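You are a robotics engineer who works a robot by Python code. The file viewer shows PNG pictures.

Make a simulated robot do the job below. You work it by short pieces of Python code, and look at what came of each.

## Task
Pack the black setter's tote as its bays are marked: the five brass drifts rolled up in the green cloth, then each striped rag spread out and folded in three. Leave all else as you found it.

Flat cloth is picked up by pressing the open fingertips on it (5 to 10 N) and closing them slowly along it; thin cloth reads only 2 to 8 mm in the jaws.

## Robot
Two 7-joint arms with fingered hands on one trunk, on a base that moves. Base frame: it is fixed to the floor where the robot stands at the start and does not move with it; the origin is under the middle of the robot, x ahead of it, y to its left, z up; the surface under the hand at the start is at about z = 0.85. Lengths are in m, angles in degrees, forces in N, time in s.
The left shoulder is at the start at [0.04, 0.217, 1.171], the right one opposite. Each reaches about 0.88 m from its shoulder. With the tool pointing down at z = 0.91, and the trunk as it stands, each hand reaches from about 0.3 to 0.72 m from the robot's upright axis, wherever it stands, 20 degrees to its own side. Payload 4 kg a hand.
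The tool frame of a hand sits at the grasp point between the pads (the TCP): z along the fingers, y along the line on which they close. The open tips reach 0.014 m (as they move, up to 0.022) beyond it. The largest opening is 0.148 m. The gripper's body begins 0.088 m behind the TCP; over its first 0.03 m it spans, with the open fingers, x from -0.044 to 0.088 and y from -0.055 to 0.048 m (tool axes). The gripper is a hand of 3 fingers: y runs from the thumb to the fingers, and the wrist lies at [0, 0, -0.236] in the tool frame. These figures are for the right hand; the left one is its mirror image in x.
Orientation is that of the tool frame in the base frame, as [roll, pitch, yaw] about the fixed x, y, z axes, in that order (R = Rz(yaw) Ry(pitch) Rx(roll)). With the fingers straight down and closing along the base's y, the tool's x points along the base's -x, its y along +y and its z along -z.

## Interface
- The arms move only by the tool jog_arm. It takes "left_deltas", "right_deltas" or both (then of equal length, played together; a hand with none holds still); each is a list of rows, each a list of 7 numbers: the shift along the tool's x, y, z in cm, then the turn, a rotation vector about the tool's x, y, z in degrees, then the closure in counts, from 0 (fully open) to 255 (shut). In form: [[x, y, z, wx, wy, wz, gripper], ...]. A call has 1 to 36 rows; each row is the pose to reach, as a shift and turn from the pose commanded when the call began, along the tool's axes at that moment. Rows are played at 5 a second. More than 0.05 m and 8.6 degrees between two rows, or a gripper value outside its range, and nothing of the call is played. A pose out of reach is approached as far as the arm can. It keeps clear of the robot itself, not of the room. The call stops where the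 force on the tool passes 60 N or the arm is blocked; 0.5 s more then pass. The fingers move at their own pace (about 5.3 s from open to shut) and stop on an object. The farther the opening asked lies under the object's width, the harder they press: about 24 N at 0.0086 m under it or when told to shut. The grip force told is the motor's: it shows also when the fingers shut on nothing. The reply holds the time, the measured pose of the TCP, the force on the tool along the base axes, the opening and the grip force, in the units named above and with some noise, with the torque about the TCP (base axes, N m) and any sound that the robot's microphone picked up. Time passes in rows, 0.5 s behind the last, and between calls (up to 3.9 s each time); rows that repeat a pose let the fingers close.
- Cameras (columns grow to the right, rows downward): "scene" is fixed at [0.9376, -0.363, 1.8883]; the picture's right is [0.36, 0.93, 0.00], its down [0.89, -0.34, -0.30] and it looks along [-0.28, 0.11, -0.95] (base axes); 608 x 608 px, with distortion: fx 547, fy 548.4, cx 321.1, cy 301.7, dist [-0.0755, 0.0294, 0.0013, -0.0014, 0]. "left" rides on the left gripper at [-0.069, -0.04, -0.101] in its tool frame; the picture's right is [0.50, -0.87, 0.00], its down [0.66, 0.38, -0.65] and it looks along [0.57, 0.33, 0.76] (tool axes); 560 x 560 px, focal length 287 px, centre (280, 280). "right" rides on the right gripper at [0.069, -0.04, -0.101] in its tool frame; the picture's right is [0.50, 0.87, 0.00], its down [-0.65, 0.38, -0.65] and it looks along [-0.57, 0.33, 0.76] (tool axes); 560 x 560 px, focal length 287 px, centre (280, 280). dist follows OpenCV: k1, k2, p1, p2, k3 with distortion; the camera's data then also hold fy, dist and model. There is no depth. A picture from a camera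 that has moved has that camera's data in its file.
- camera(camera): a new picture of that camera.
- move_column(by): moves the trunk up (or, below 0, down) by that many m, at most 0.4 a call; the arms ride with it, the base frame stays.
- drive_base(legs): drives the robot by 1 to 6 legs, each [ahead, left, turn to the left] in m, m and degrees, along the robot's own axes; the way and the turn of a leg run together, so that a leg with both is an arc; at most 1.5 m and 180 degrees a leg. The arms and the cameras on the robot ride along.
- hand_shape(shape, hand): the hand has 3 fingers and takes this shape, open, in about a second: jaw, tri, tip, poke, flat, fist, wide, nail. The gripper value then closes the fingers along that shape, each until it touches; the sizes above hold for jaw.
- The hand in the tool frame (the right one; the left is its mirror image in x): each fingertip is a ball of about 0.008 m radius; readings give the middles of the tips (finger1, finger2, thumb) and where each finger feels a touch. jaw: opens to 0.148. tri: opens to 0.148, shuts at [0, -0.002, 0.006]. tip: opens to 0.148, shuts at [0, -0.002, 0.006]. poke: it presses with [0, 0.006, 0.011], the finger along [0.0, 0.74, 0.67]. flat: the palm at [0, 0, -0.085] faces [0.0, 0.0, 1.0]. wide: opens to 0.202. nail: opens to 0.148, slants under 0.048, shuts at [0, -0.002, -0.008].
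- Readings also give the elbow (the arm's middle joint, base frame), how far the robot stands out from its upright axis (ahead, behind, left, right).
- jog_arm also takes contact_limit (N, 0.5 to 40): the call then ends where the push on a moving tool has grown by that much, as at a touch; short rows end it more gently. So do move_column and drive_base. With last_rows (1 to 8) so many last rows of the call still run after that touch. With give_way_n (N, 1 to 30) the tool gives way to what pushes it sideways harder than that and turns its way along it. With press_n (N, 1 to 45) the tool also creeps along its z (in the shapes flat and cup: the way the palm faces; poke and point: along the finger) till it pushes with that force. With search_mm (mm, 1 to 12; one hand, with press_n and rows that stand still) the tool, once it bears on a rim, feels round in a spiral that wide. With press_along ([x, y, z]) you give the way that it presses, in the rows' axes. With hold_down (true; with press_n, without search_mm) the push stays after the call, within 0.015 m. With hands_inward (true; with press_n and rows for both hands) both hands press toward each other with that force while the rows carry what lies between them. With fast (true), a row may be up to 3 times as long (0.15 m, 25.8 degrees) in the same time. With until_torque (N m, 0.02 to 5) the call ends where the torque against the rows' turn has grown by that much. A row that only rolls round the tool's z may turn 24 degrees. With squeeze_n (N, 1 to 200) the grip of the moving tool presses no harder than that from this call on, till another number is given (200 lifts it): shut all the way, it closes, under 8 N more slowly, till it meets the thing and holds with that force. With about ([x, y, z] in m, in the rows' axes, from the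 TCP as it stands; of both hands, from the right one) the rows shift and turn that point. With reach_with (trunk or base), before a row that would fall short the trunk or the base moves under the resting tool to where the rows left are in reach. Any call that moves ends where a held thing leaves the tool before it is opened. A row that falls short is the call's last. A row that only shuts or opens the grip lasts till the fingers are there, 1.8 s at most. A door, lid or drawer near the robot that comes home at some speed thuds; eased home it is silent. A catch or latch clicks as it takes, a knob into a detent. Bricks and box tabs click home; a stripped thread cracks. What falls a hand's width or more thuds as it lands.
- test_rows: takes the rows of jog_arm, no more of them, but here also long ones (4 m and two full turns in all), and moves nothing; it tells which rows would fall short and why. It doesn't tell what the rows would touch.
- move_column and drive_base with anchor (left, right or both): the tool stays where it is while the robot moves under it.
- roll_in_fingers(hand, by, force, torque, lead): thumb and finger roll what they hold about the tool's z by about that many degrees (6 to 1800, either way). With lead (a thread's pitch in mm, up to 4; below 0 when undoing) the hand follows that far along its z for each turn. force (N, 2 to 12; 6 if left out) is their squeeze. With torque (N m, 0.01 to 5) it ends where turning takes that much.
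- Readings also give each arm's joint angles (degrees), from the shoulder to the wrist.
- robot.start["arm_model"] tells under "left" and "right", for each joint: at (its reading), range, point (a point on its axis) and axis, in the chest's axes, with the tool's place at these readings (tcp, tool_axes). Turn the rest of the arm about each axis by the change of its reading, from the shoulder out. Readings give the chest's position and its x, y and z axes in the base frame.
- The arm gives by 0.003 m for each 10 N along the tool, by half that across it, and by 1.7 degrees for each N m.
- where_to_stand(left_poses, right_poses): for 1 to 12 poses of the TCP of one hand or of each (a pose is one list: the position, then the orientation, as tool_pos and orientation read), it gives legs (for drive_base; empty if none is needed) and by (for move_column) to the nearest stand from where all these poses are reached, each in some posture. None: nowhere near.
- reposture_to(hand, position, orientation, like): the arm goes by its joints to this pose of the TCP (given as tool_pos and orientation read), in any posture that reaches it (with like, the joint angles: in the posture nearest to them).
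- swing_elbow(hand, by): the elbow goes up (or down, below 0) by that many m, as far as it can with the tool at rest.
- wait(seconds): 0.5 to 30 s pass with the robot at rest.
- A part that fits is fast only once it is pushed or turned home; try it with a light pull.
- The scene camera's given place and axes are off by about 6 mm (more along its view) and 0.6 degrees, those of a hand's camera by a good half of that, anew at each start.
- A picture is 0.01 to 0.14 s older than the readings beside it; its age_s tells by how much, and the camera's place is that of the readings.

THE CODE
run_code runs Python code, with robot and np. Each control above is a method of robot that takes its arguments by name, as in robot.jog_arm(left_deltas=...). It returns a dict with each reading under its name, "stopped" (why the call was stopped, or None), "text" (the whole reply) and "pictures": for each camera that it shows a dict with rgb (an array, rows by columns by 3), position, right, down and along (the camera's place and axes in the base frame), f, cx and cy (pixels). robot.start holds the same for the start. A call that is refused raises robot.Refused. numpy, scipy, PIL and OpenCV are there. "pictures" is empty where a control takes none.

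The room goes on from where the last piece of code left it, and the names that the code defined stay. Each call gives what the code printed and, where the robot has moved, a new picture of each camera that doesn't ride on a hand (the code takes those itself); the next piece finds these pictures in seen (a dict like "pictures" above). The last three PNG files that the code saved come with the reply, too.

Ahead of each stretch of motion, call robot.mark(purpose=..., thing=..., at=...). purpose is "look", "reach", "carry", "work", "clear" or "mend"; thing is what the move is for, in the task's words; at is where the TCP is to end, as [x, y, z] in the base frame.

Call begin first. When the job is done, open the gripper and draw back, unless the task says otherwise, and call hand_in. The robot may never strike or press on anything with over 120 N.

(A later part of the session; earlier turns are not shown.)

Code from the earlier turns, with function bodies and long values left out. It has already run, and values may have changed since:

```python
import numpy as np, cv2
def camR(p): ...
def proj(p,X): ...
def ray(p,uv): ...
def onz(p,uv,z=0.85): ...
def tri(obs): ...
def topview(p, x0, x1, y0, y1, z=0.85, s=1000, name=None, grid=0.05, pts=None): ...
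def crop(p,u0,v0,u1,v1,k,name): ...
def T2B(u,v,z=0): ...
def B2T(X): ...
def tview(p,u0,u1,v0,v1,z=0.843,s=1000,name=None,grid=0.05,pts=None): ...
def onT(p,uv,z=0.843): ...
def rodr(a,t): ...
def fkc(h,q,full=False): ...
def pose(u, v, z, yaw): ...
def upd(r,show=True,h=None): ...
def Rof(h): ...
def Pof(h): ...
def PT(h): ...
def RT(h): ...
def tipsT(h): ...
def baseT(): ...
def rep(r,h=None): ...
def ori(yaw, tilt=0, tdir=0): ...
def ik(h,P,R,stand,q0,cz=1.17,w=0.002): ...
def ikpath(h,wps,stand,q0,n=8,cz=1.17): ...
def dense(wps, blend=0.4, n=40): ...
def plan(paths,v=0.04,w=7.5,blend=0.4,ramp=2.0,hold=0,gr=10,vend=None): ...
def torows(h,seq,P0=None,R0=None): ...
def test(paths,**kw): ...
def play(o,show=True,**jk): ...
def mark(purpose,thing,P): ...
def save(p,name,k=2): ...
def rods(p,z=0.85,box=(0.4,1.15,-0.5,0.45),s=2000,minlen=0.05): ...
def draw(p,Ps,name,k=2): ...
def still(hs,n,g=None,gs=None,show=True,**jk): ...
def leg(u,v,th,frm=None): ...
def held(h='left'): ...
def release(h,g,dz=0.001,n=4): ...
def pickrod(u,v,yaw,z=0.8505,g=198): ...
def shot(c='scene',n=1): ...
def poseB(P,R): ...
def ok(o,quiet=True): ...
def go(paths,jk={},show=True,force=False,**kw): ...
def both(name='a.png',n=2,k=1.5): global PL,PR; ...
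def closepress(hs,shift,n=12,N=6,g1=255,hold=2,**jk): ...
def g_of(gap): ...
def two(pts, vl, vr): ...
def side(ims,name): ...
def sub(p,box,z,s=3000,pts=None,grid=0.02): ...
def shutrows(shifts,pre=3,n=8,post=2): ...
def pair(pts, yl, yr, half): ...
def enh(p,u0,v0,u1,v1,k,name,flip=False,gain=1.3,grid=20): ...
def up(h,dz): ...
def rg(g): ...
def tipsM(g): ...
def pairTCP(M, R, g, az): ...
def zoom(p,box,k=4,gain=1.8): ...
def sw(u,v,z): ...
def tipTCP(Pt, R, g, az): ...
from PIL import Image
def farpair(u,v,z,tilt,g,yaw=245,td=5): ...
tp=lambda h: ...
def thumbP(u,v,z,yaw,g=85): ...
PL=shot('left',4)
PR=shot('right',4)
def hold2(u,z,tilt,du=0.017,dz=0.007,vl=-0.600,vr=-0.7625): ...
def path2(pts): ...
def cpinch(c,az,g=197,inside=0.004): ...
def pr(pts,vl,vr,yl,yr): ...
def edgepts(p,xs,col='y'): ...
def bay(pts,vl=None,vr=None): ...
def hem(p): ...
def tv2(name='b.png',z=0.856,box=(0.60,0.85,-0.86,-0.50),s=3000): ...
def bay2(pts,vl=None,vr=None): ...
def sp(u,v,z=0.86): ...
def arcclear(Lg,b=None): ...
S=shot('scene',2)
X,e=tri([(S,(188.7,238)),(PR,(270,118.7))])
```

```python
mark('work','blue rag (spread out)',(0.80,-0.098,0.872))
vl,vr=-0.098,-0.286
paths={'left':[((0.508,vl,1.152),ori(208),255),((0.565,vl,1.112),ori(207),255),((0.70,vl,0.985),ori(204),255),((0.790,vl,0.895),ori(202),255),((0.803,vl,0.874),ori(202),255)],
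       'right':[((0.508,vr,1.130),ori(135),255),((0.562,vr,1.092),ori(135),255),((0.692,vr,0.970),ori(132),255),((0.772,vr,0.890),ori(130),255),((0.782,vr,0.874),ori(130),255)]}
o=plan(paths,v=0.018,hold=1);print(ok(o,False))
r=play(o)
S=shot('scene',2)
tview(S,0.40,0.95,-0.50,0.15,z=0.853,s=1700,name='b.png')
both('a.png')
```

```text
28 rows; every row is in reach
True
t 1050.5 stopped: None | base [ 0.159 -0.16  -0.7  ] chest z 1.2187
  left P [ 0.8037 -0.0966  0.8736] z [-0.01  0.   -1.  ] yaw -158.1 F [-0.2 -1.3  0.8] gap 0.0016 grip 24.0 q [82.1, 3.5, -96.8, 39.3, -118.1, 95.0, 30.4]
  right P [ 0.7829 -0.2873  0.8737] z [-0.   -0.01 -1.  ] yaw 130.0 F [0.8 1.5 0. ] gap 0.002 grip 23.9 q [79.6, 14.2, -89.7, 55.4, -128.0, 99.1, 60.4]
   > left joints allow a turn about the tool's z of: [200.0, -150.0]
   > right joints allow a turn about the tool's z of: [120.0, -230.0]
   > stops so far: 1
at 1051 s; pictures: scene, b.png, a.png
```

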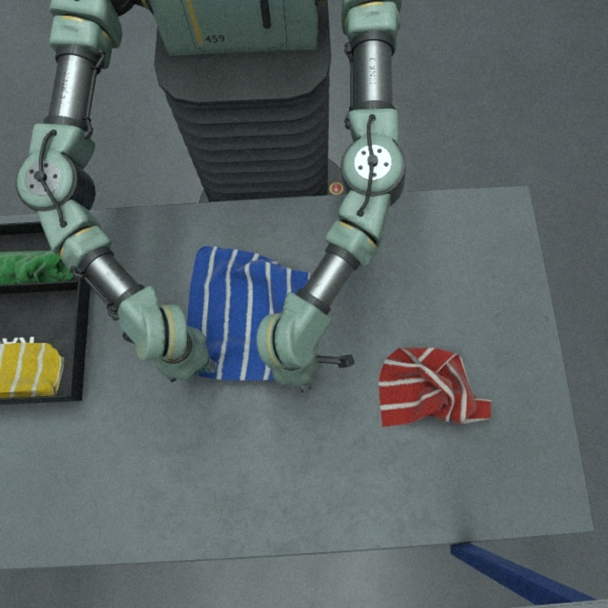

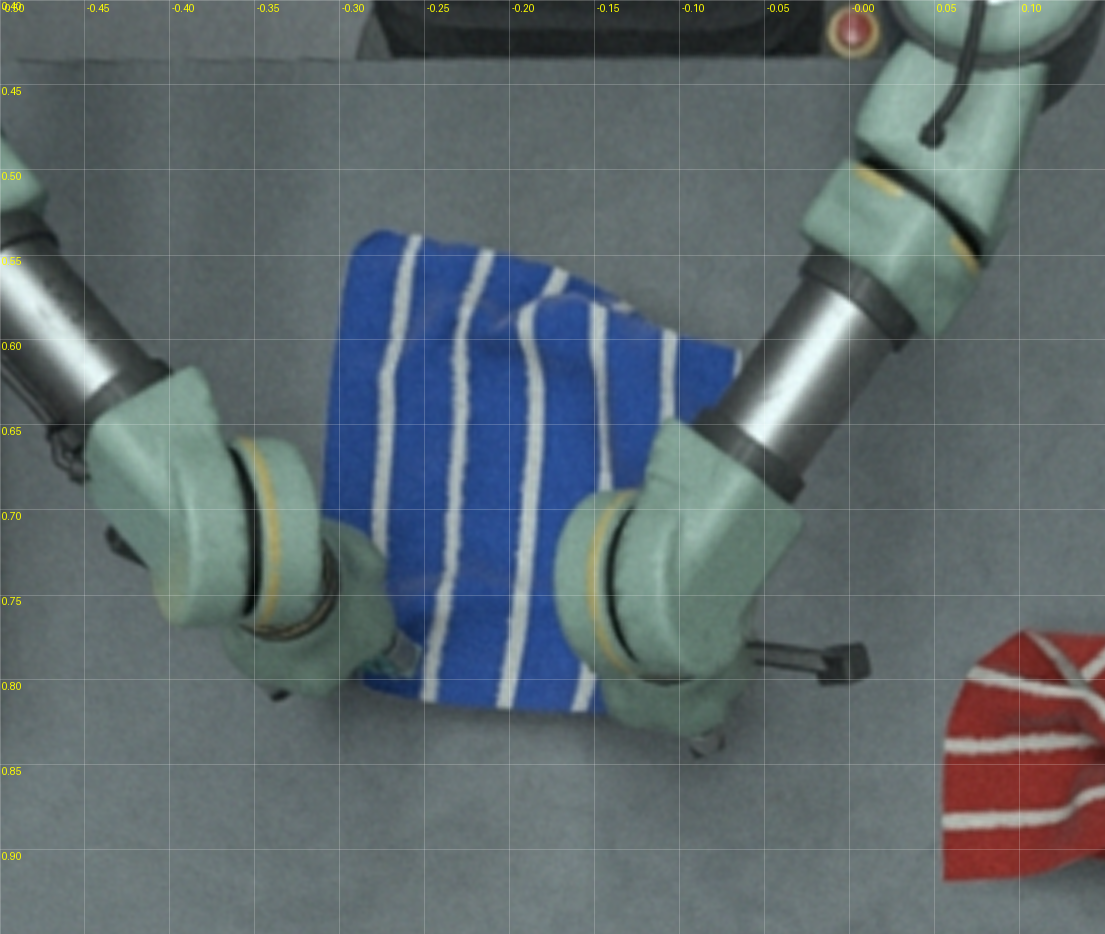

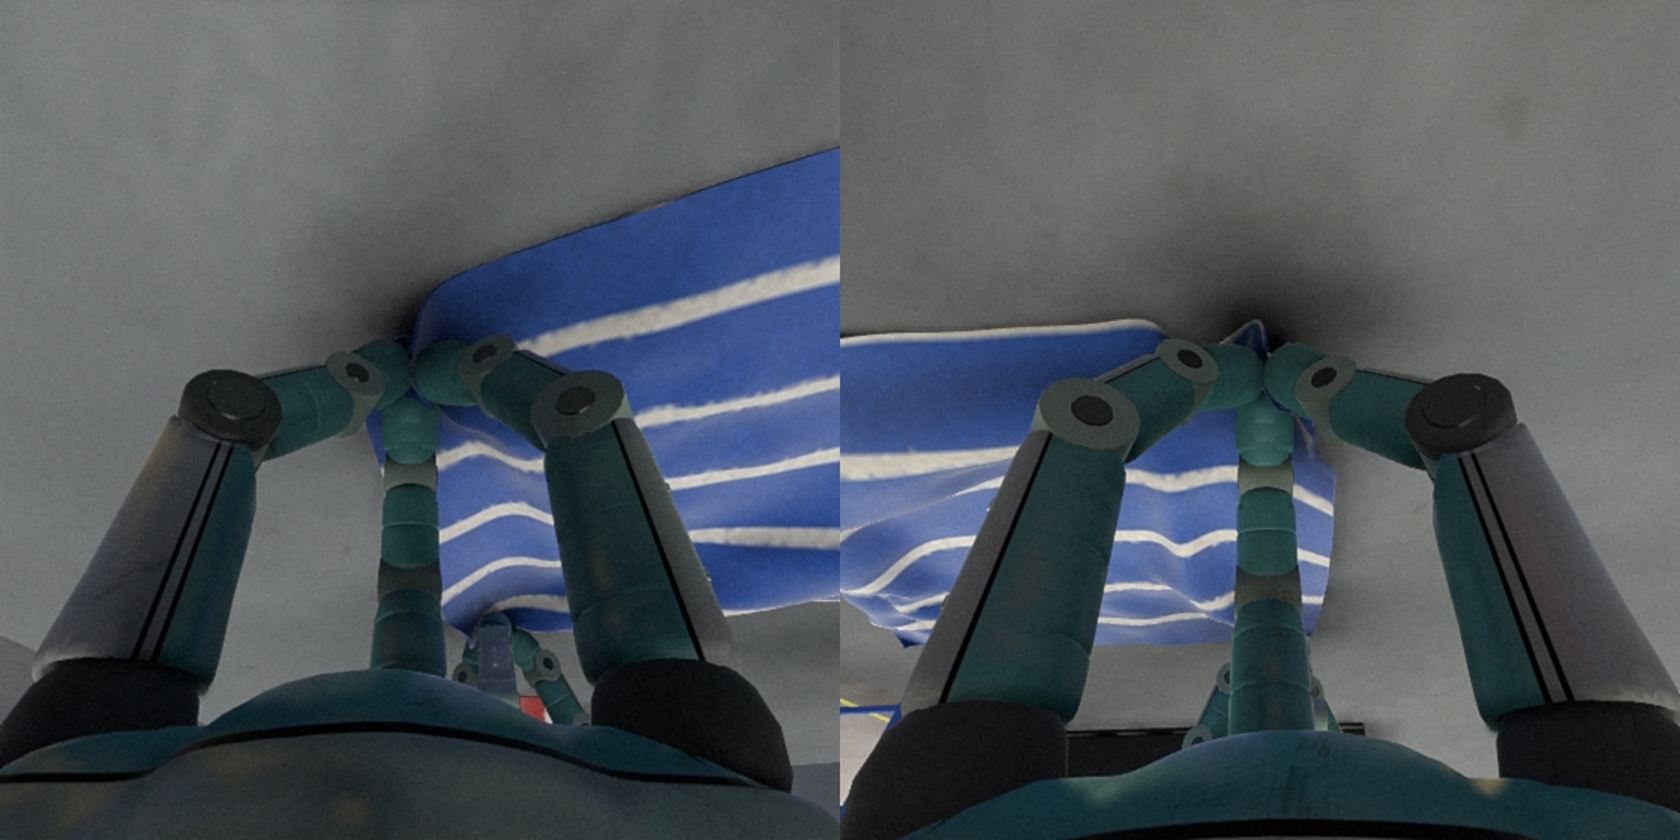

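```python
mark('mend','blue rag (spread out)',(0.79,-0.098,1.155))
paths={'left':[((0.785,vl,0.96),ori(203),255),((0.785,vl,1.10),ori(204,5),255),((0.795,vl,1.155),ori(205,8),255)],
       'right':[((0.775,vr,0.95),ori(131),255),((0.785,vr,1.08),ori(133,5),255),((0.795,vr,1.132),ori(134,8),255)]}
o=plan(paths,v=0.024,hold=3);print(ok(o,False))
r=play(o)
S=shot('scene',2)
Image.fromarray(S['rgb'][200:470,60:400]).resize((1360,1080),Image.BICUBIC).save('b.png')
both('a.png')
```

```text
17 rows; every row is in reach
True
t 1054.9 stopped: None | base [ 0.159 -0.16  -0.7  ] chest z 1.2185
  left P [ 0.7929 -0.097   1.1545] z [ 0.14  0.   -0.99] yaw -154.6 F [-0.3 -0.1  0. ] gap 0.0016 grip 23.7 q [109.6, 9.9, -95.3, 56.2, -117.2, 114.4, 34.3]
  right P [ 0.7938 -0.2861  1.132 ] z [ 0.14  0.   -0.99] yaw 133.7 F [ 0.1  0.1 -0.2] gap 0.002 grip 24.0 q [104.8, 16.7, -89.2, 61.6, -124.9, 116.7, 51.2]
   > left_mean force: [-0.15, 0.23, 0.0]
   > right_mean force: [0.12, -0.26, -0.28]
   > left joints allow a turn about the tool's z of: [200.0, -150.0]
   > right joints allow a turn about the tool's z of: [140.0, -220.0]
   > stops so far: 1
at 1056 s; pictures: scene, b.png, a.png
```

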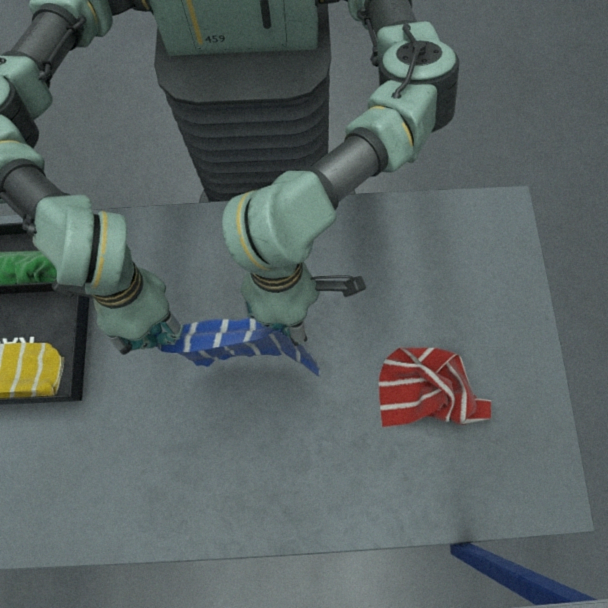

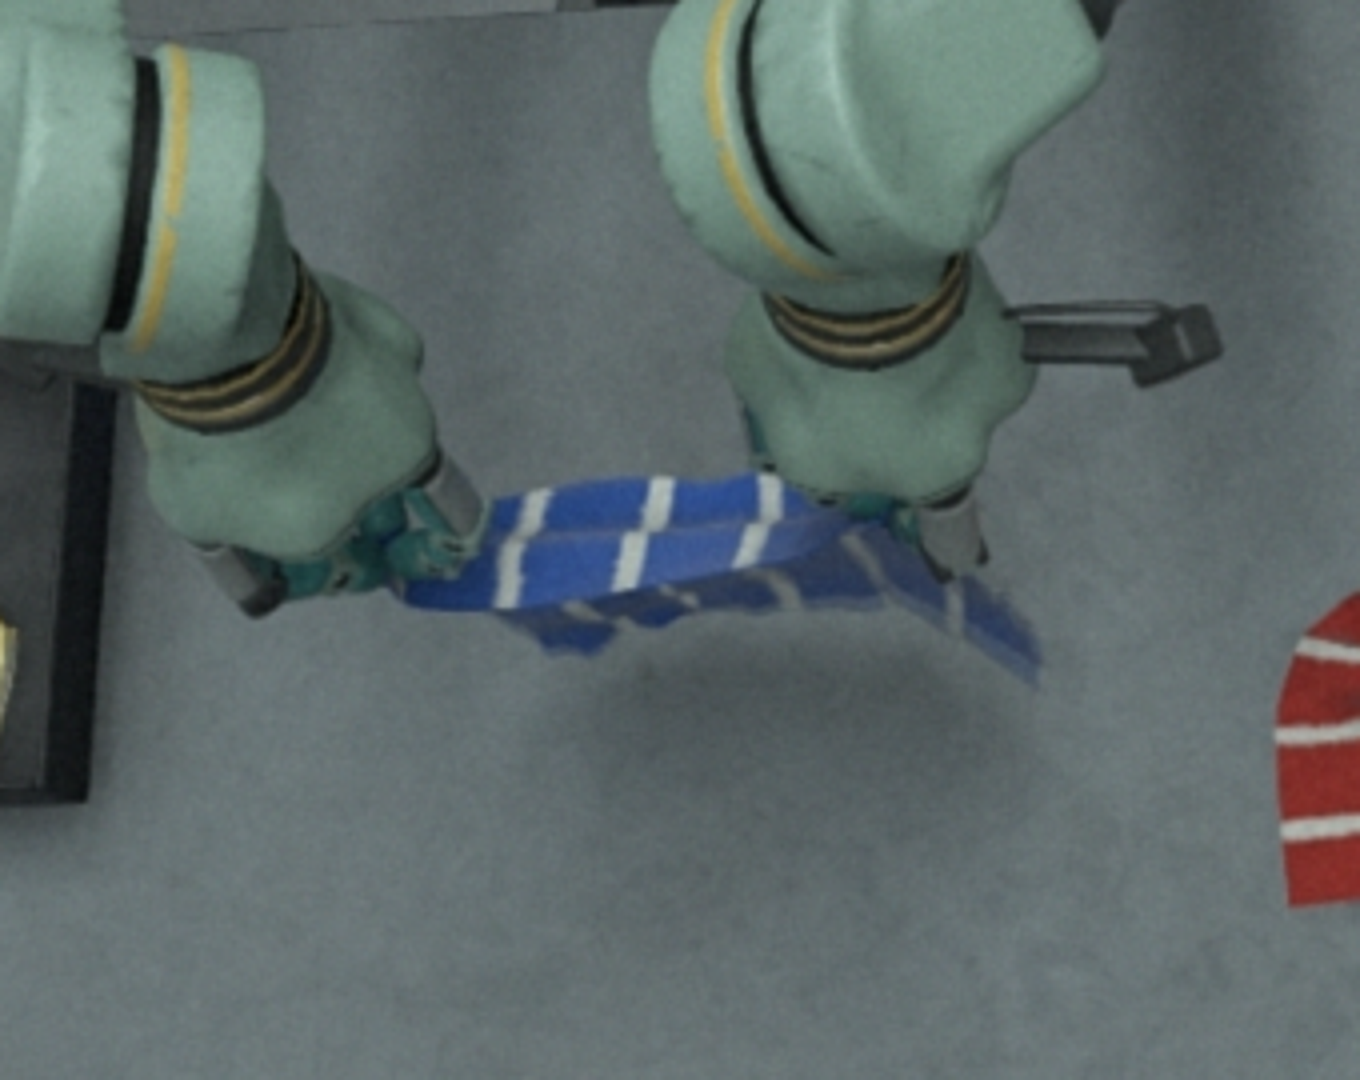

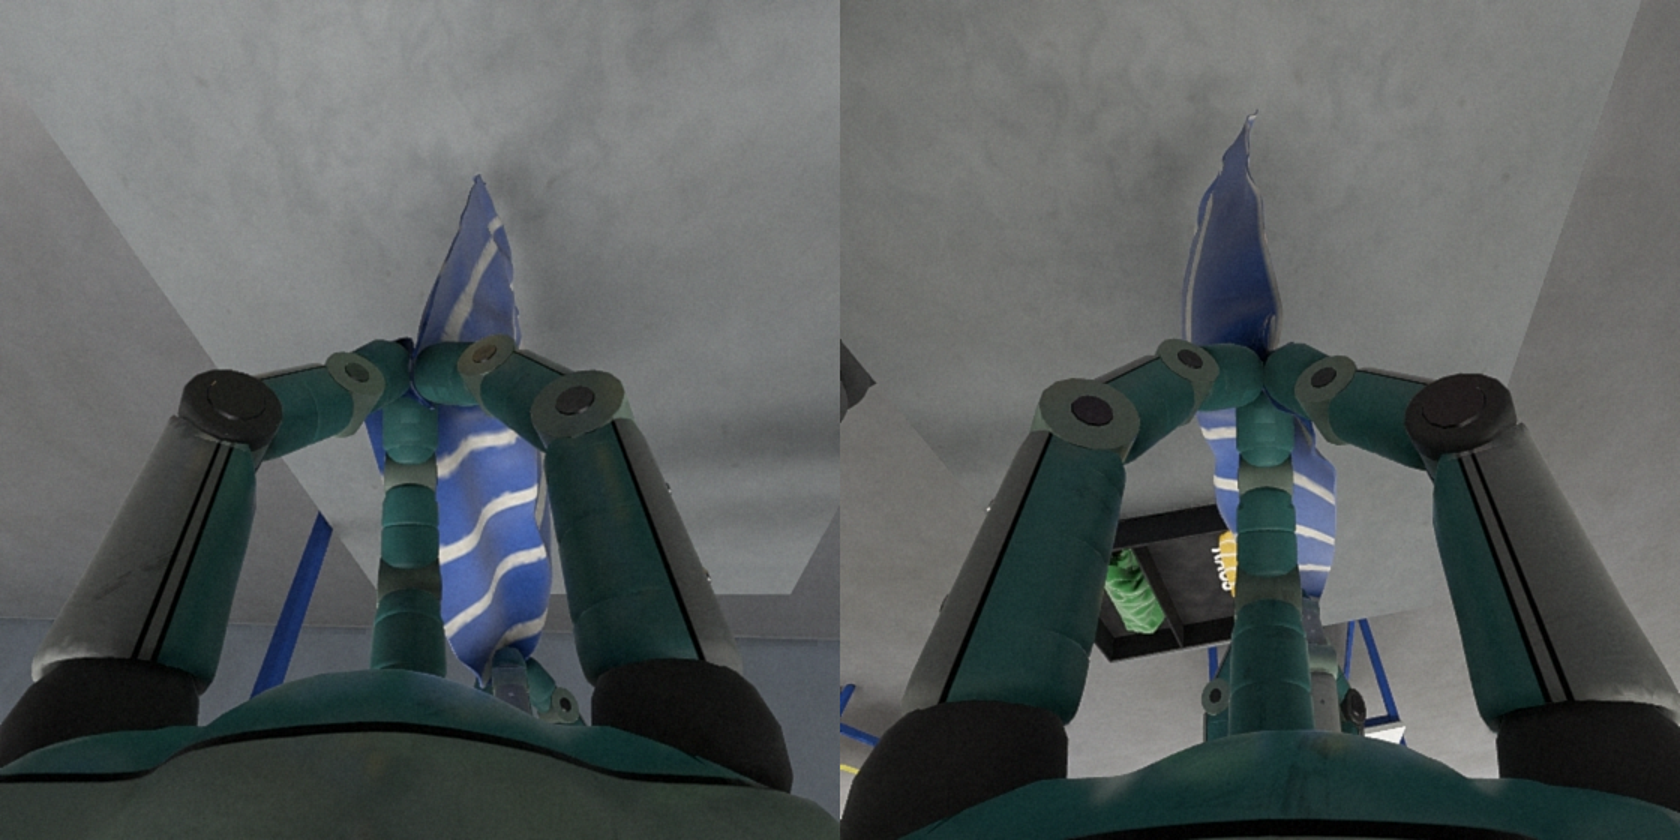

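```python
X,e=tri([(S,(319,371.5)),(PL,(277,75))]);print(B2T(X),e)
X,e=tri([(S,(197,363)),(PR,(319,117))]);print(B2T(X),e)
print(onT(S,(255,352),0.88))
# reach test relative to the base (as if base were at u=0.095)
d=0.159-0.095
paths={'left':[((0.45+d,vl,1.16),ori(208,-5),255),((0.385+d,vl,1.15),ori(210,-12),255),((0.385+d,vl,1.075),ori(210,-12),255),((0.46+d,vl,1.04),ori(208,-5),255),((0.70+d,vl,0.90),ori(202),255),((0.745+d,vl,0.874),ori(202),255)],
       'right':[((0.45+d,vr,1.138),ori(135,-5),255),((0.385+d,vr,1.128),ori(137,-12),255),((0.385+d,vr,1.053),ori(137,-12),255),((0.457+d,vr,1.022),ori(135,-5),255),((0.682+d,vr,0.896),ori(130),255),((0.725+d,vr,0.874),ori(130),255)]}
o=plan(paths,v=0.02,hold=1);print(ok(o,False))
```

```text
[ 0.82487094 -0.05141309  0.93223272] [array([2.8, 0.7]), array([-1. ,  6.6])]
[ 0.78618324 -0.28328568  0.88183719] [array([-0.2,  0.4]), array([0.7, 0.3])]
[[ 0.77021634 -0.17405439  0.88      ]]
44 rows; every row is in reach
True
at 1056 s; pictures: scene
```

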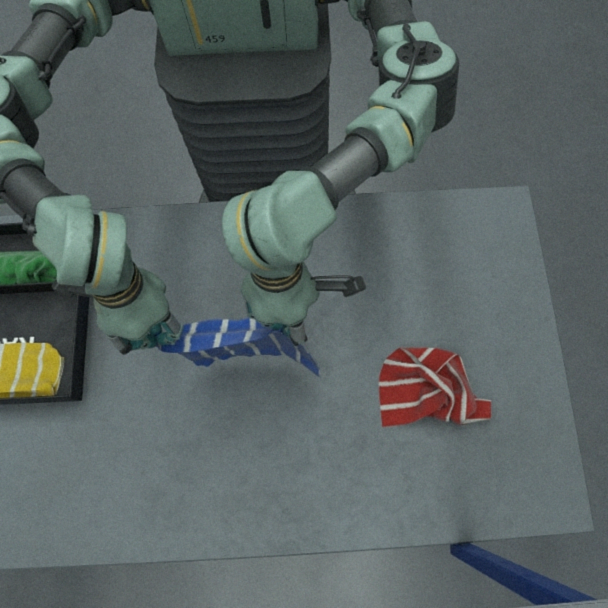

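```python
mark('mend','blue rag (spread out)',(0.385,vl,1.08))
L=leg(0.095,-0.16,-0.7);print(L,arcclear(L))
r=robot.drive_base(legs=[L]);upd(r)
assert not r['stopped']
paths={'left':[((0.45,vl,1.165),ori(208,-5),255),((0.385,vl,1.155),ori(210,-12),255),((0.385,vl,1.085),ori(210,-12),255)],
       'right':[((0.45,vr,1.143),ori(135,-5),255),((0.385,vr,1.133),ori(137,-12),255),((0.385,vr,1.063),ori(137,-12),255)]}
r=go(paths,v=[0.026,0.016,0.014],hold=1,blend=0.25)
S=shot('scene',2)
Image.fromarray(S['rgb'][40:310,60:400]).resize((1360,1080),Image.BICUBIC).save('b.png')
both('a.png')
```

```text
[-0.06433619259721272, -0.000775969896220146, 2.886579864025407e-15] [0.063 0.069 0.076 0.082 0.088 0.095 0.101 0.108 0.114 0.121 0.127]
t 1058.4 stopped: None | base [ 0.094 -0.157 -0.8  ] chest z 1.2184
  left P [ 0.7311 -0.0969  1.1525] z [ 0.14  0.01 -0.99] yaw -154.6 F [-0.8 -0.1  0.1] gap 0.0016 grip 23.9 q [109.5, 9.9, -95.4, 56.1, -117.2, 114.4, 34.3]
  right P [ 0.732  -0.2858  1.1301] z [ 0.14  0.   -0.99] yaw 133.7 F [-0.2  0.5 -0.2] gap 0.002 grip 24.2 q [104.7, 16.6, -89.3, 61.4, -124.9, 116.7, 51.2]
   > stops so far: 1
t 1063.8 stopped: None | base [ 0.093 -0.157 -0.8  ] chest z 1.2188
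  left P [ 0.3821 -0.098   1.0853] z [-0.21  0.   -0.98] yaw -149.5 F [ 0.9 -1.1  0.9] gap 0.0016 grip 24.0 q [95.2, 23.2, -74.4, 128.6, -104.4, 119.5, 99.2]
  right P [ 0.3823 -0.2861  1.0635] z [-0.2   0.   -0.98] yaw 136.5 F [ 0.4  0.7 -0.1] gap 0.002 grip 23.6 q [88.8, 32.7, -70.8, 133.8, -110.9, 126.6, 102.3]
   > left joints allow a turn about the tool's z of: [270.0, -90.0]
   > right joints allow a turn about the tool's z of: [90.0, -280.0]
   > stops so far: 1
at 1064 s; pictures: scene, b.png, a.png
```

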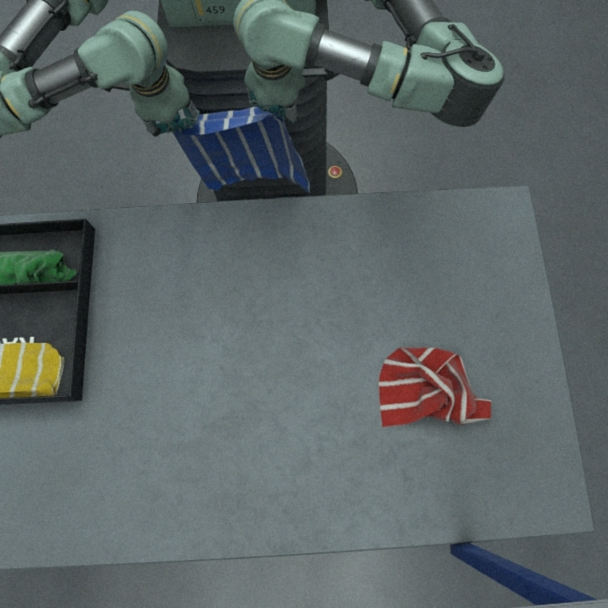

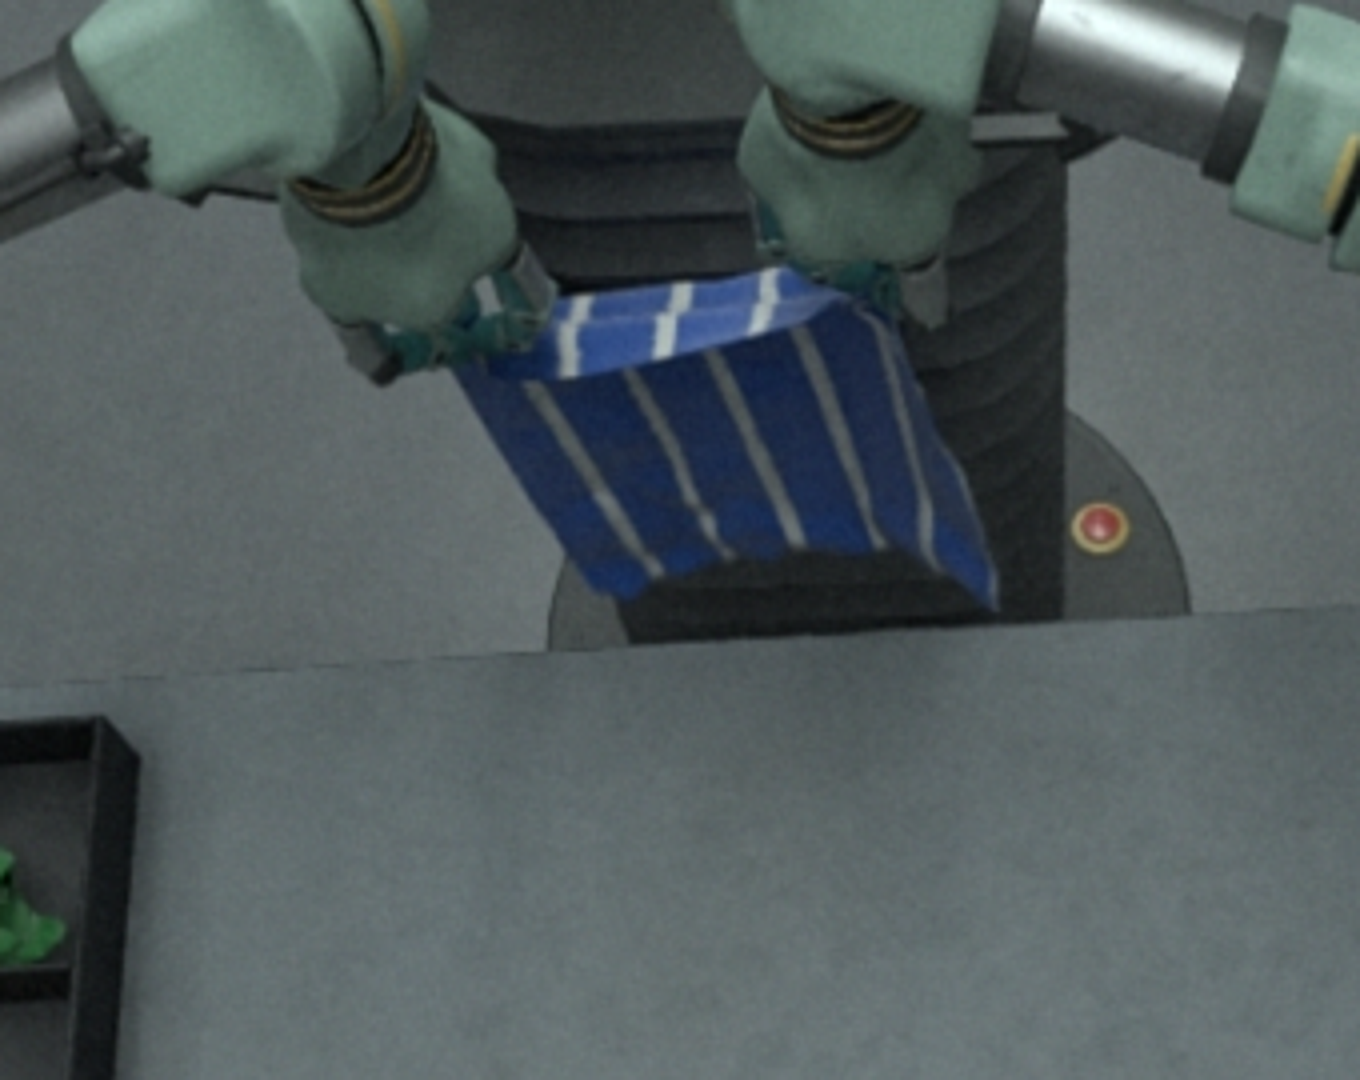

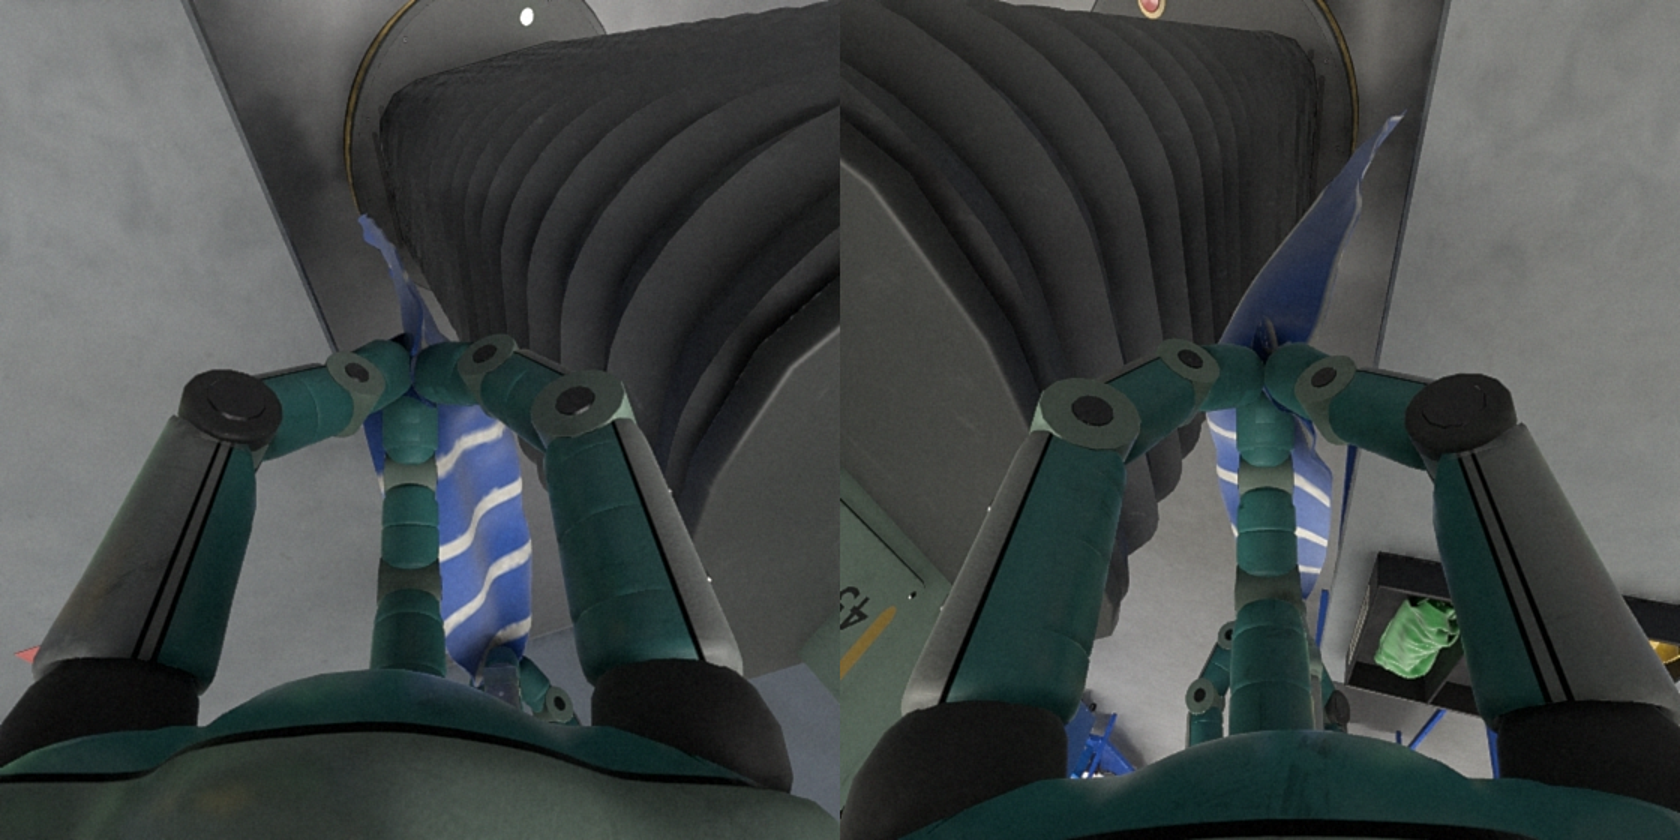

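```python
mark('work','blue rag (spread out)',(0.742,vl,0.874))
paths={'left':[((0.41,vl,1.055),ori(210,-10),255),((0.49,vl,1.015),ori(208,-3),255),((0.61,vl,0.945),ori(205),255),((0.71,vl,0.892),ori(202,2),255),((0.745,vl,0.873),ori(202,3),255)],
       'right':[((0.41,vr,1.033),ori(137,-10),255),((0.487,vr,0.997),ori(135,-3),255),((0.598,vr,0.933),ori(132),255),((0.692,vr,0.888),ori(130),255),((0.725,vr,0.873),ori(130),255)]}
r=go(paths,v=0.018,hold=1)
S=shot('scene',2)
tview(S,0.40,0.95,-0.50,0.15,z=0.853,s=1700,name='b.png')
both('a.png')
```

```text
t 1069.9 stopped: None | base [ 0.093 -0.157 -0.8  ] chest z 1.2187
  left P [ 0.7461 -0.0982  0.874 ] z [ 0.06  0.   -1.  ] yaw -157.9 F [-0.4 -0.3  0.9] gap 0.0016 grip 24.5 q [82.1, 5.3, -96.6, 44.2, -119.7, 91.4, 35.6]
  right P [ 0.7252 -0.2869  0.8719] z [ 0.  0. -1.] yaw 130.1 F [0.1 0.  0. ] gap 0.002 grip 24.2 q [79.2, 13.1, -89.0, 52.2, -127.9, 98.7, 58.3]
   > left joints allow a turn about the tool's z of: [210.0, -150.0]
   > right joints allow a turn about the tool's z of: [130.0, -230.0]
   > stops so far: 1
at 1070 s; pictures: scene, b.png, a.png
```

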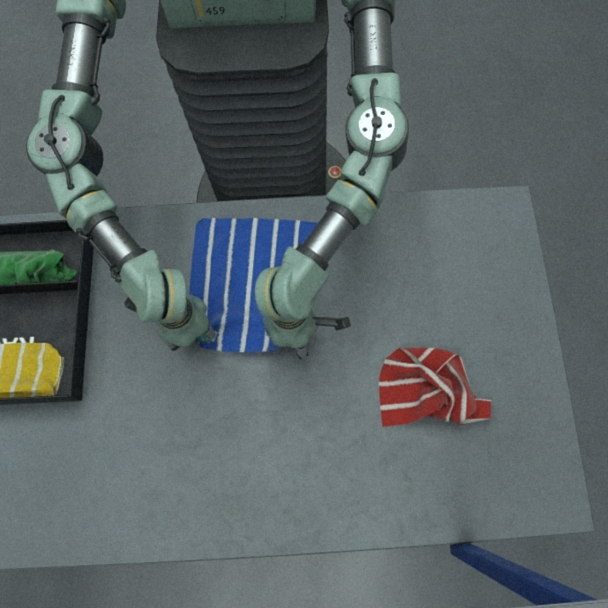

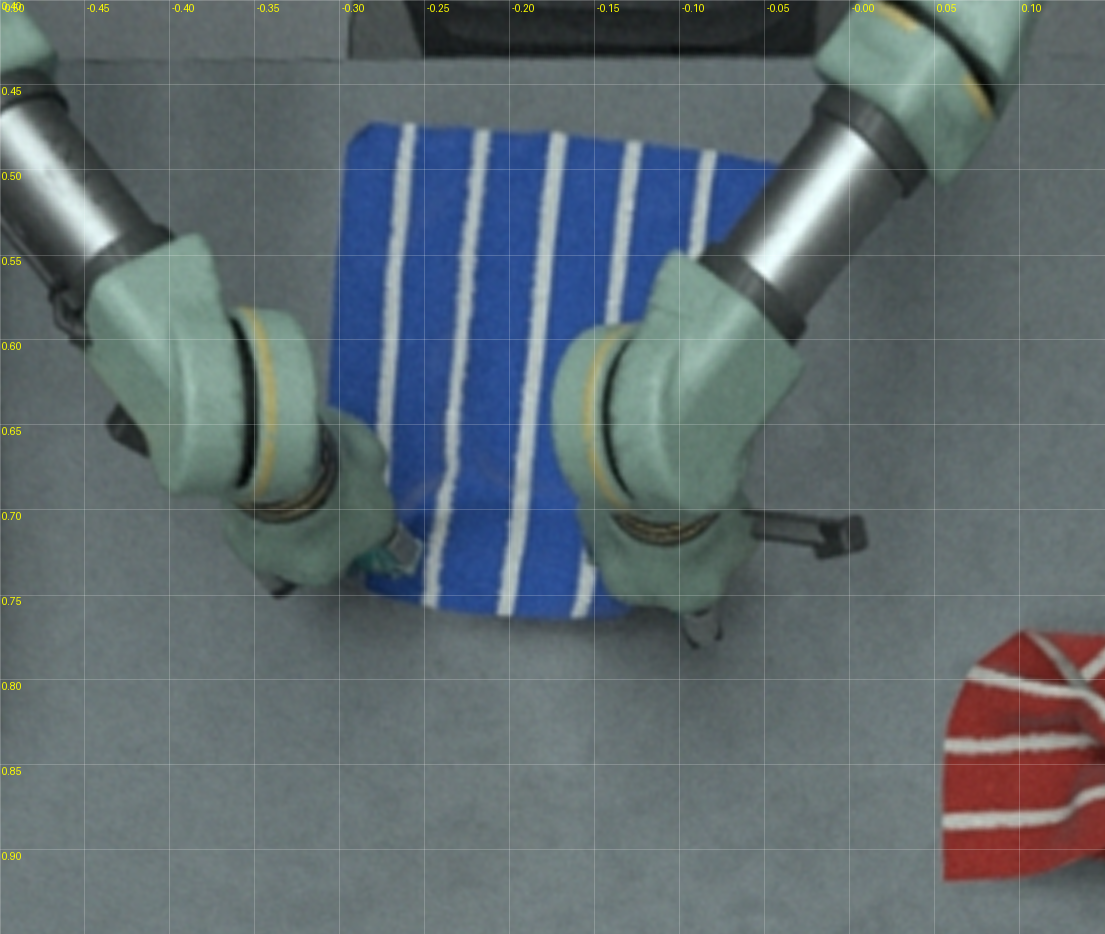

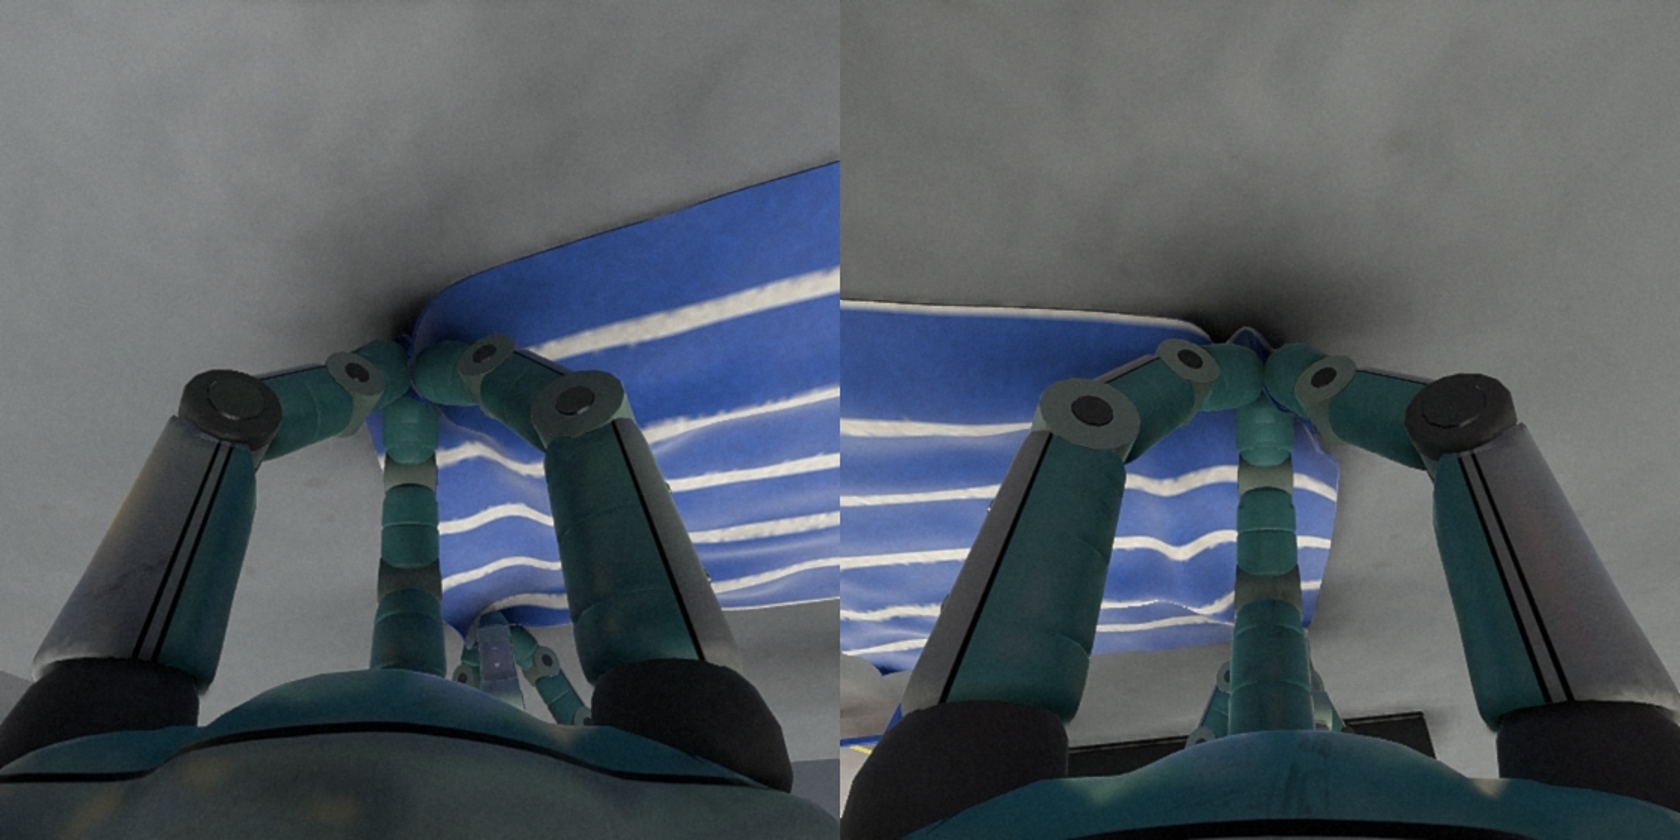

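```python
mark('clear','blue rag (spread out)',(0.60,-0.04,0.95))
paths={'left':[((0.748,-0.092,0.875),ori(202,3),188),((0.748,-0.088,0.915),ori(202,2),186),((0.60,-0.045,0.95),ori(204),190)],
       'right':[((0.727,-0.292,0.875),ori(130),188),((0.727,-0.296,0.915),ori(131),186),((0.575,-0.31,0.95),ori(144),190)]}
r=go(paths,v=0.025,gr=8,blend=0.15,hold=1)
S=shot('scene',3)
tview(S,0.40,0.95,-0.50,0.15,z=0.853,s=1700,name='b.png')
both('a.png')
box=(0.43,0.83,-0.38,0.02)
a=sub(PR,box,0.852,s=2000);b=sub(PL,box,0.852,s=2000)
Image.fromarray(np.concatenate([a,b],1)).save('c.png')
```

```text
t 1076.7 stopped: None | base [ 0.093 -0.157 -0.8  ] chest z 1.2181
  left P [ 0.6005 -0.0447  0.9502] z [ 0. -0. -1.] yaw -156.1 F [-0.3  0.3  0.4] gap 0.0378 grip 0.1 q [89.1, 29.5, -94.2, 98.5, -123.9, 103.0, 61.7]
  right P [ 0.5753 -0.3094  0.9511] z [-0.01 -0.   -1.  ] yaw 143.8 F [ 0.7 -0.7 -0.6] gap 0.0387 grip 0.0 q [84.9, 33.6, -88.0, 104.3, -130.0, 110.2, 70.4]
   > left joints allow a turn about the tool's z of: [240.0, -130.0]
   > right joints allow a turn about the tool's z of: [120.0, -250.0]
   > stops so far: 1
at 1077 s; pictures: scene, b.png, a.png, c.png
```

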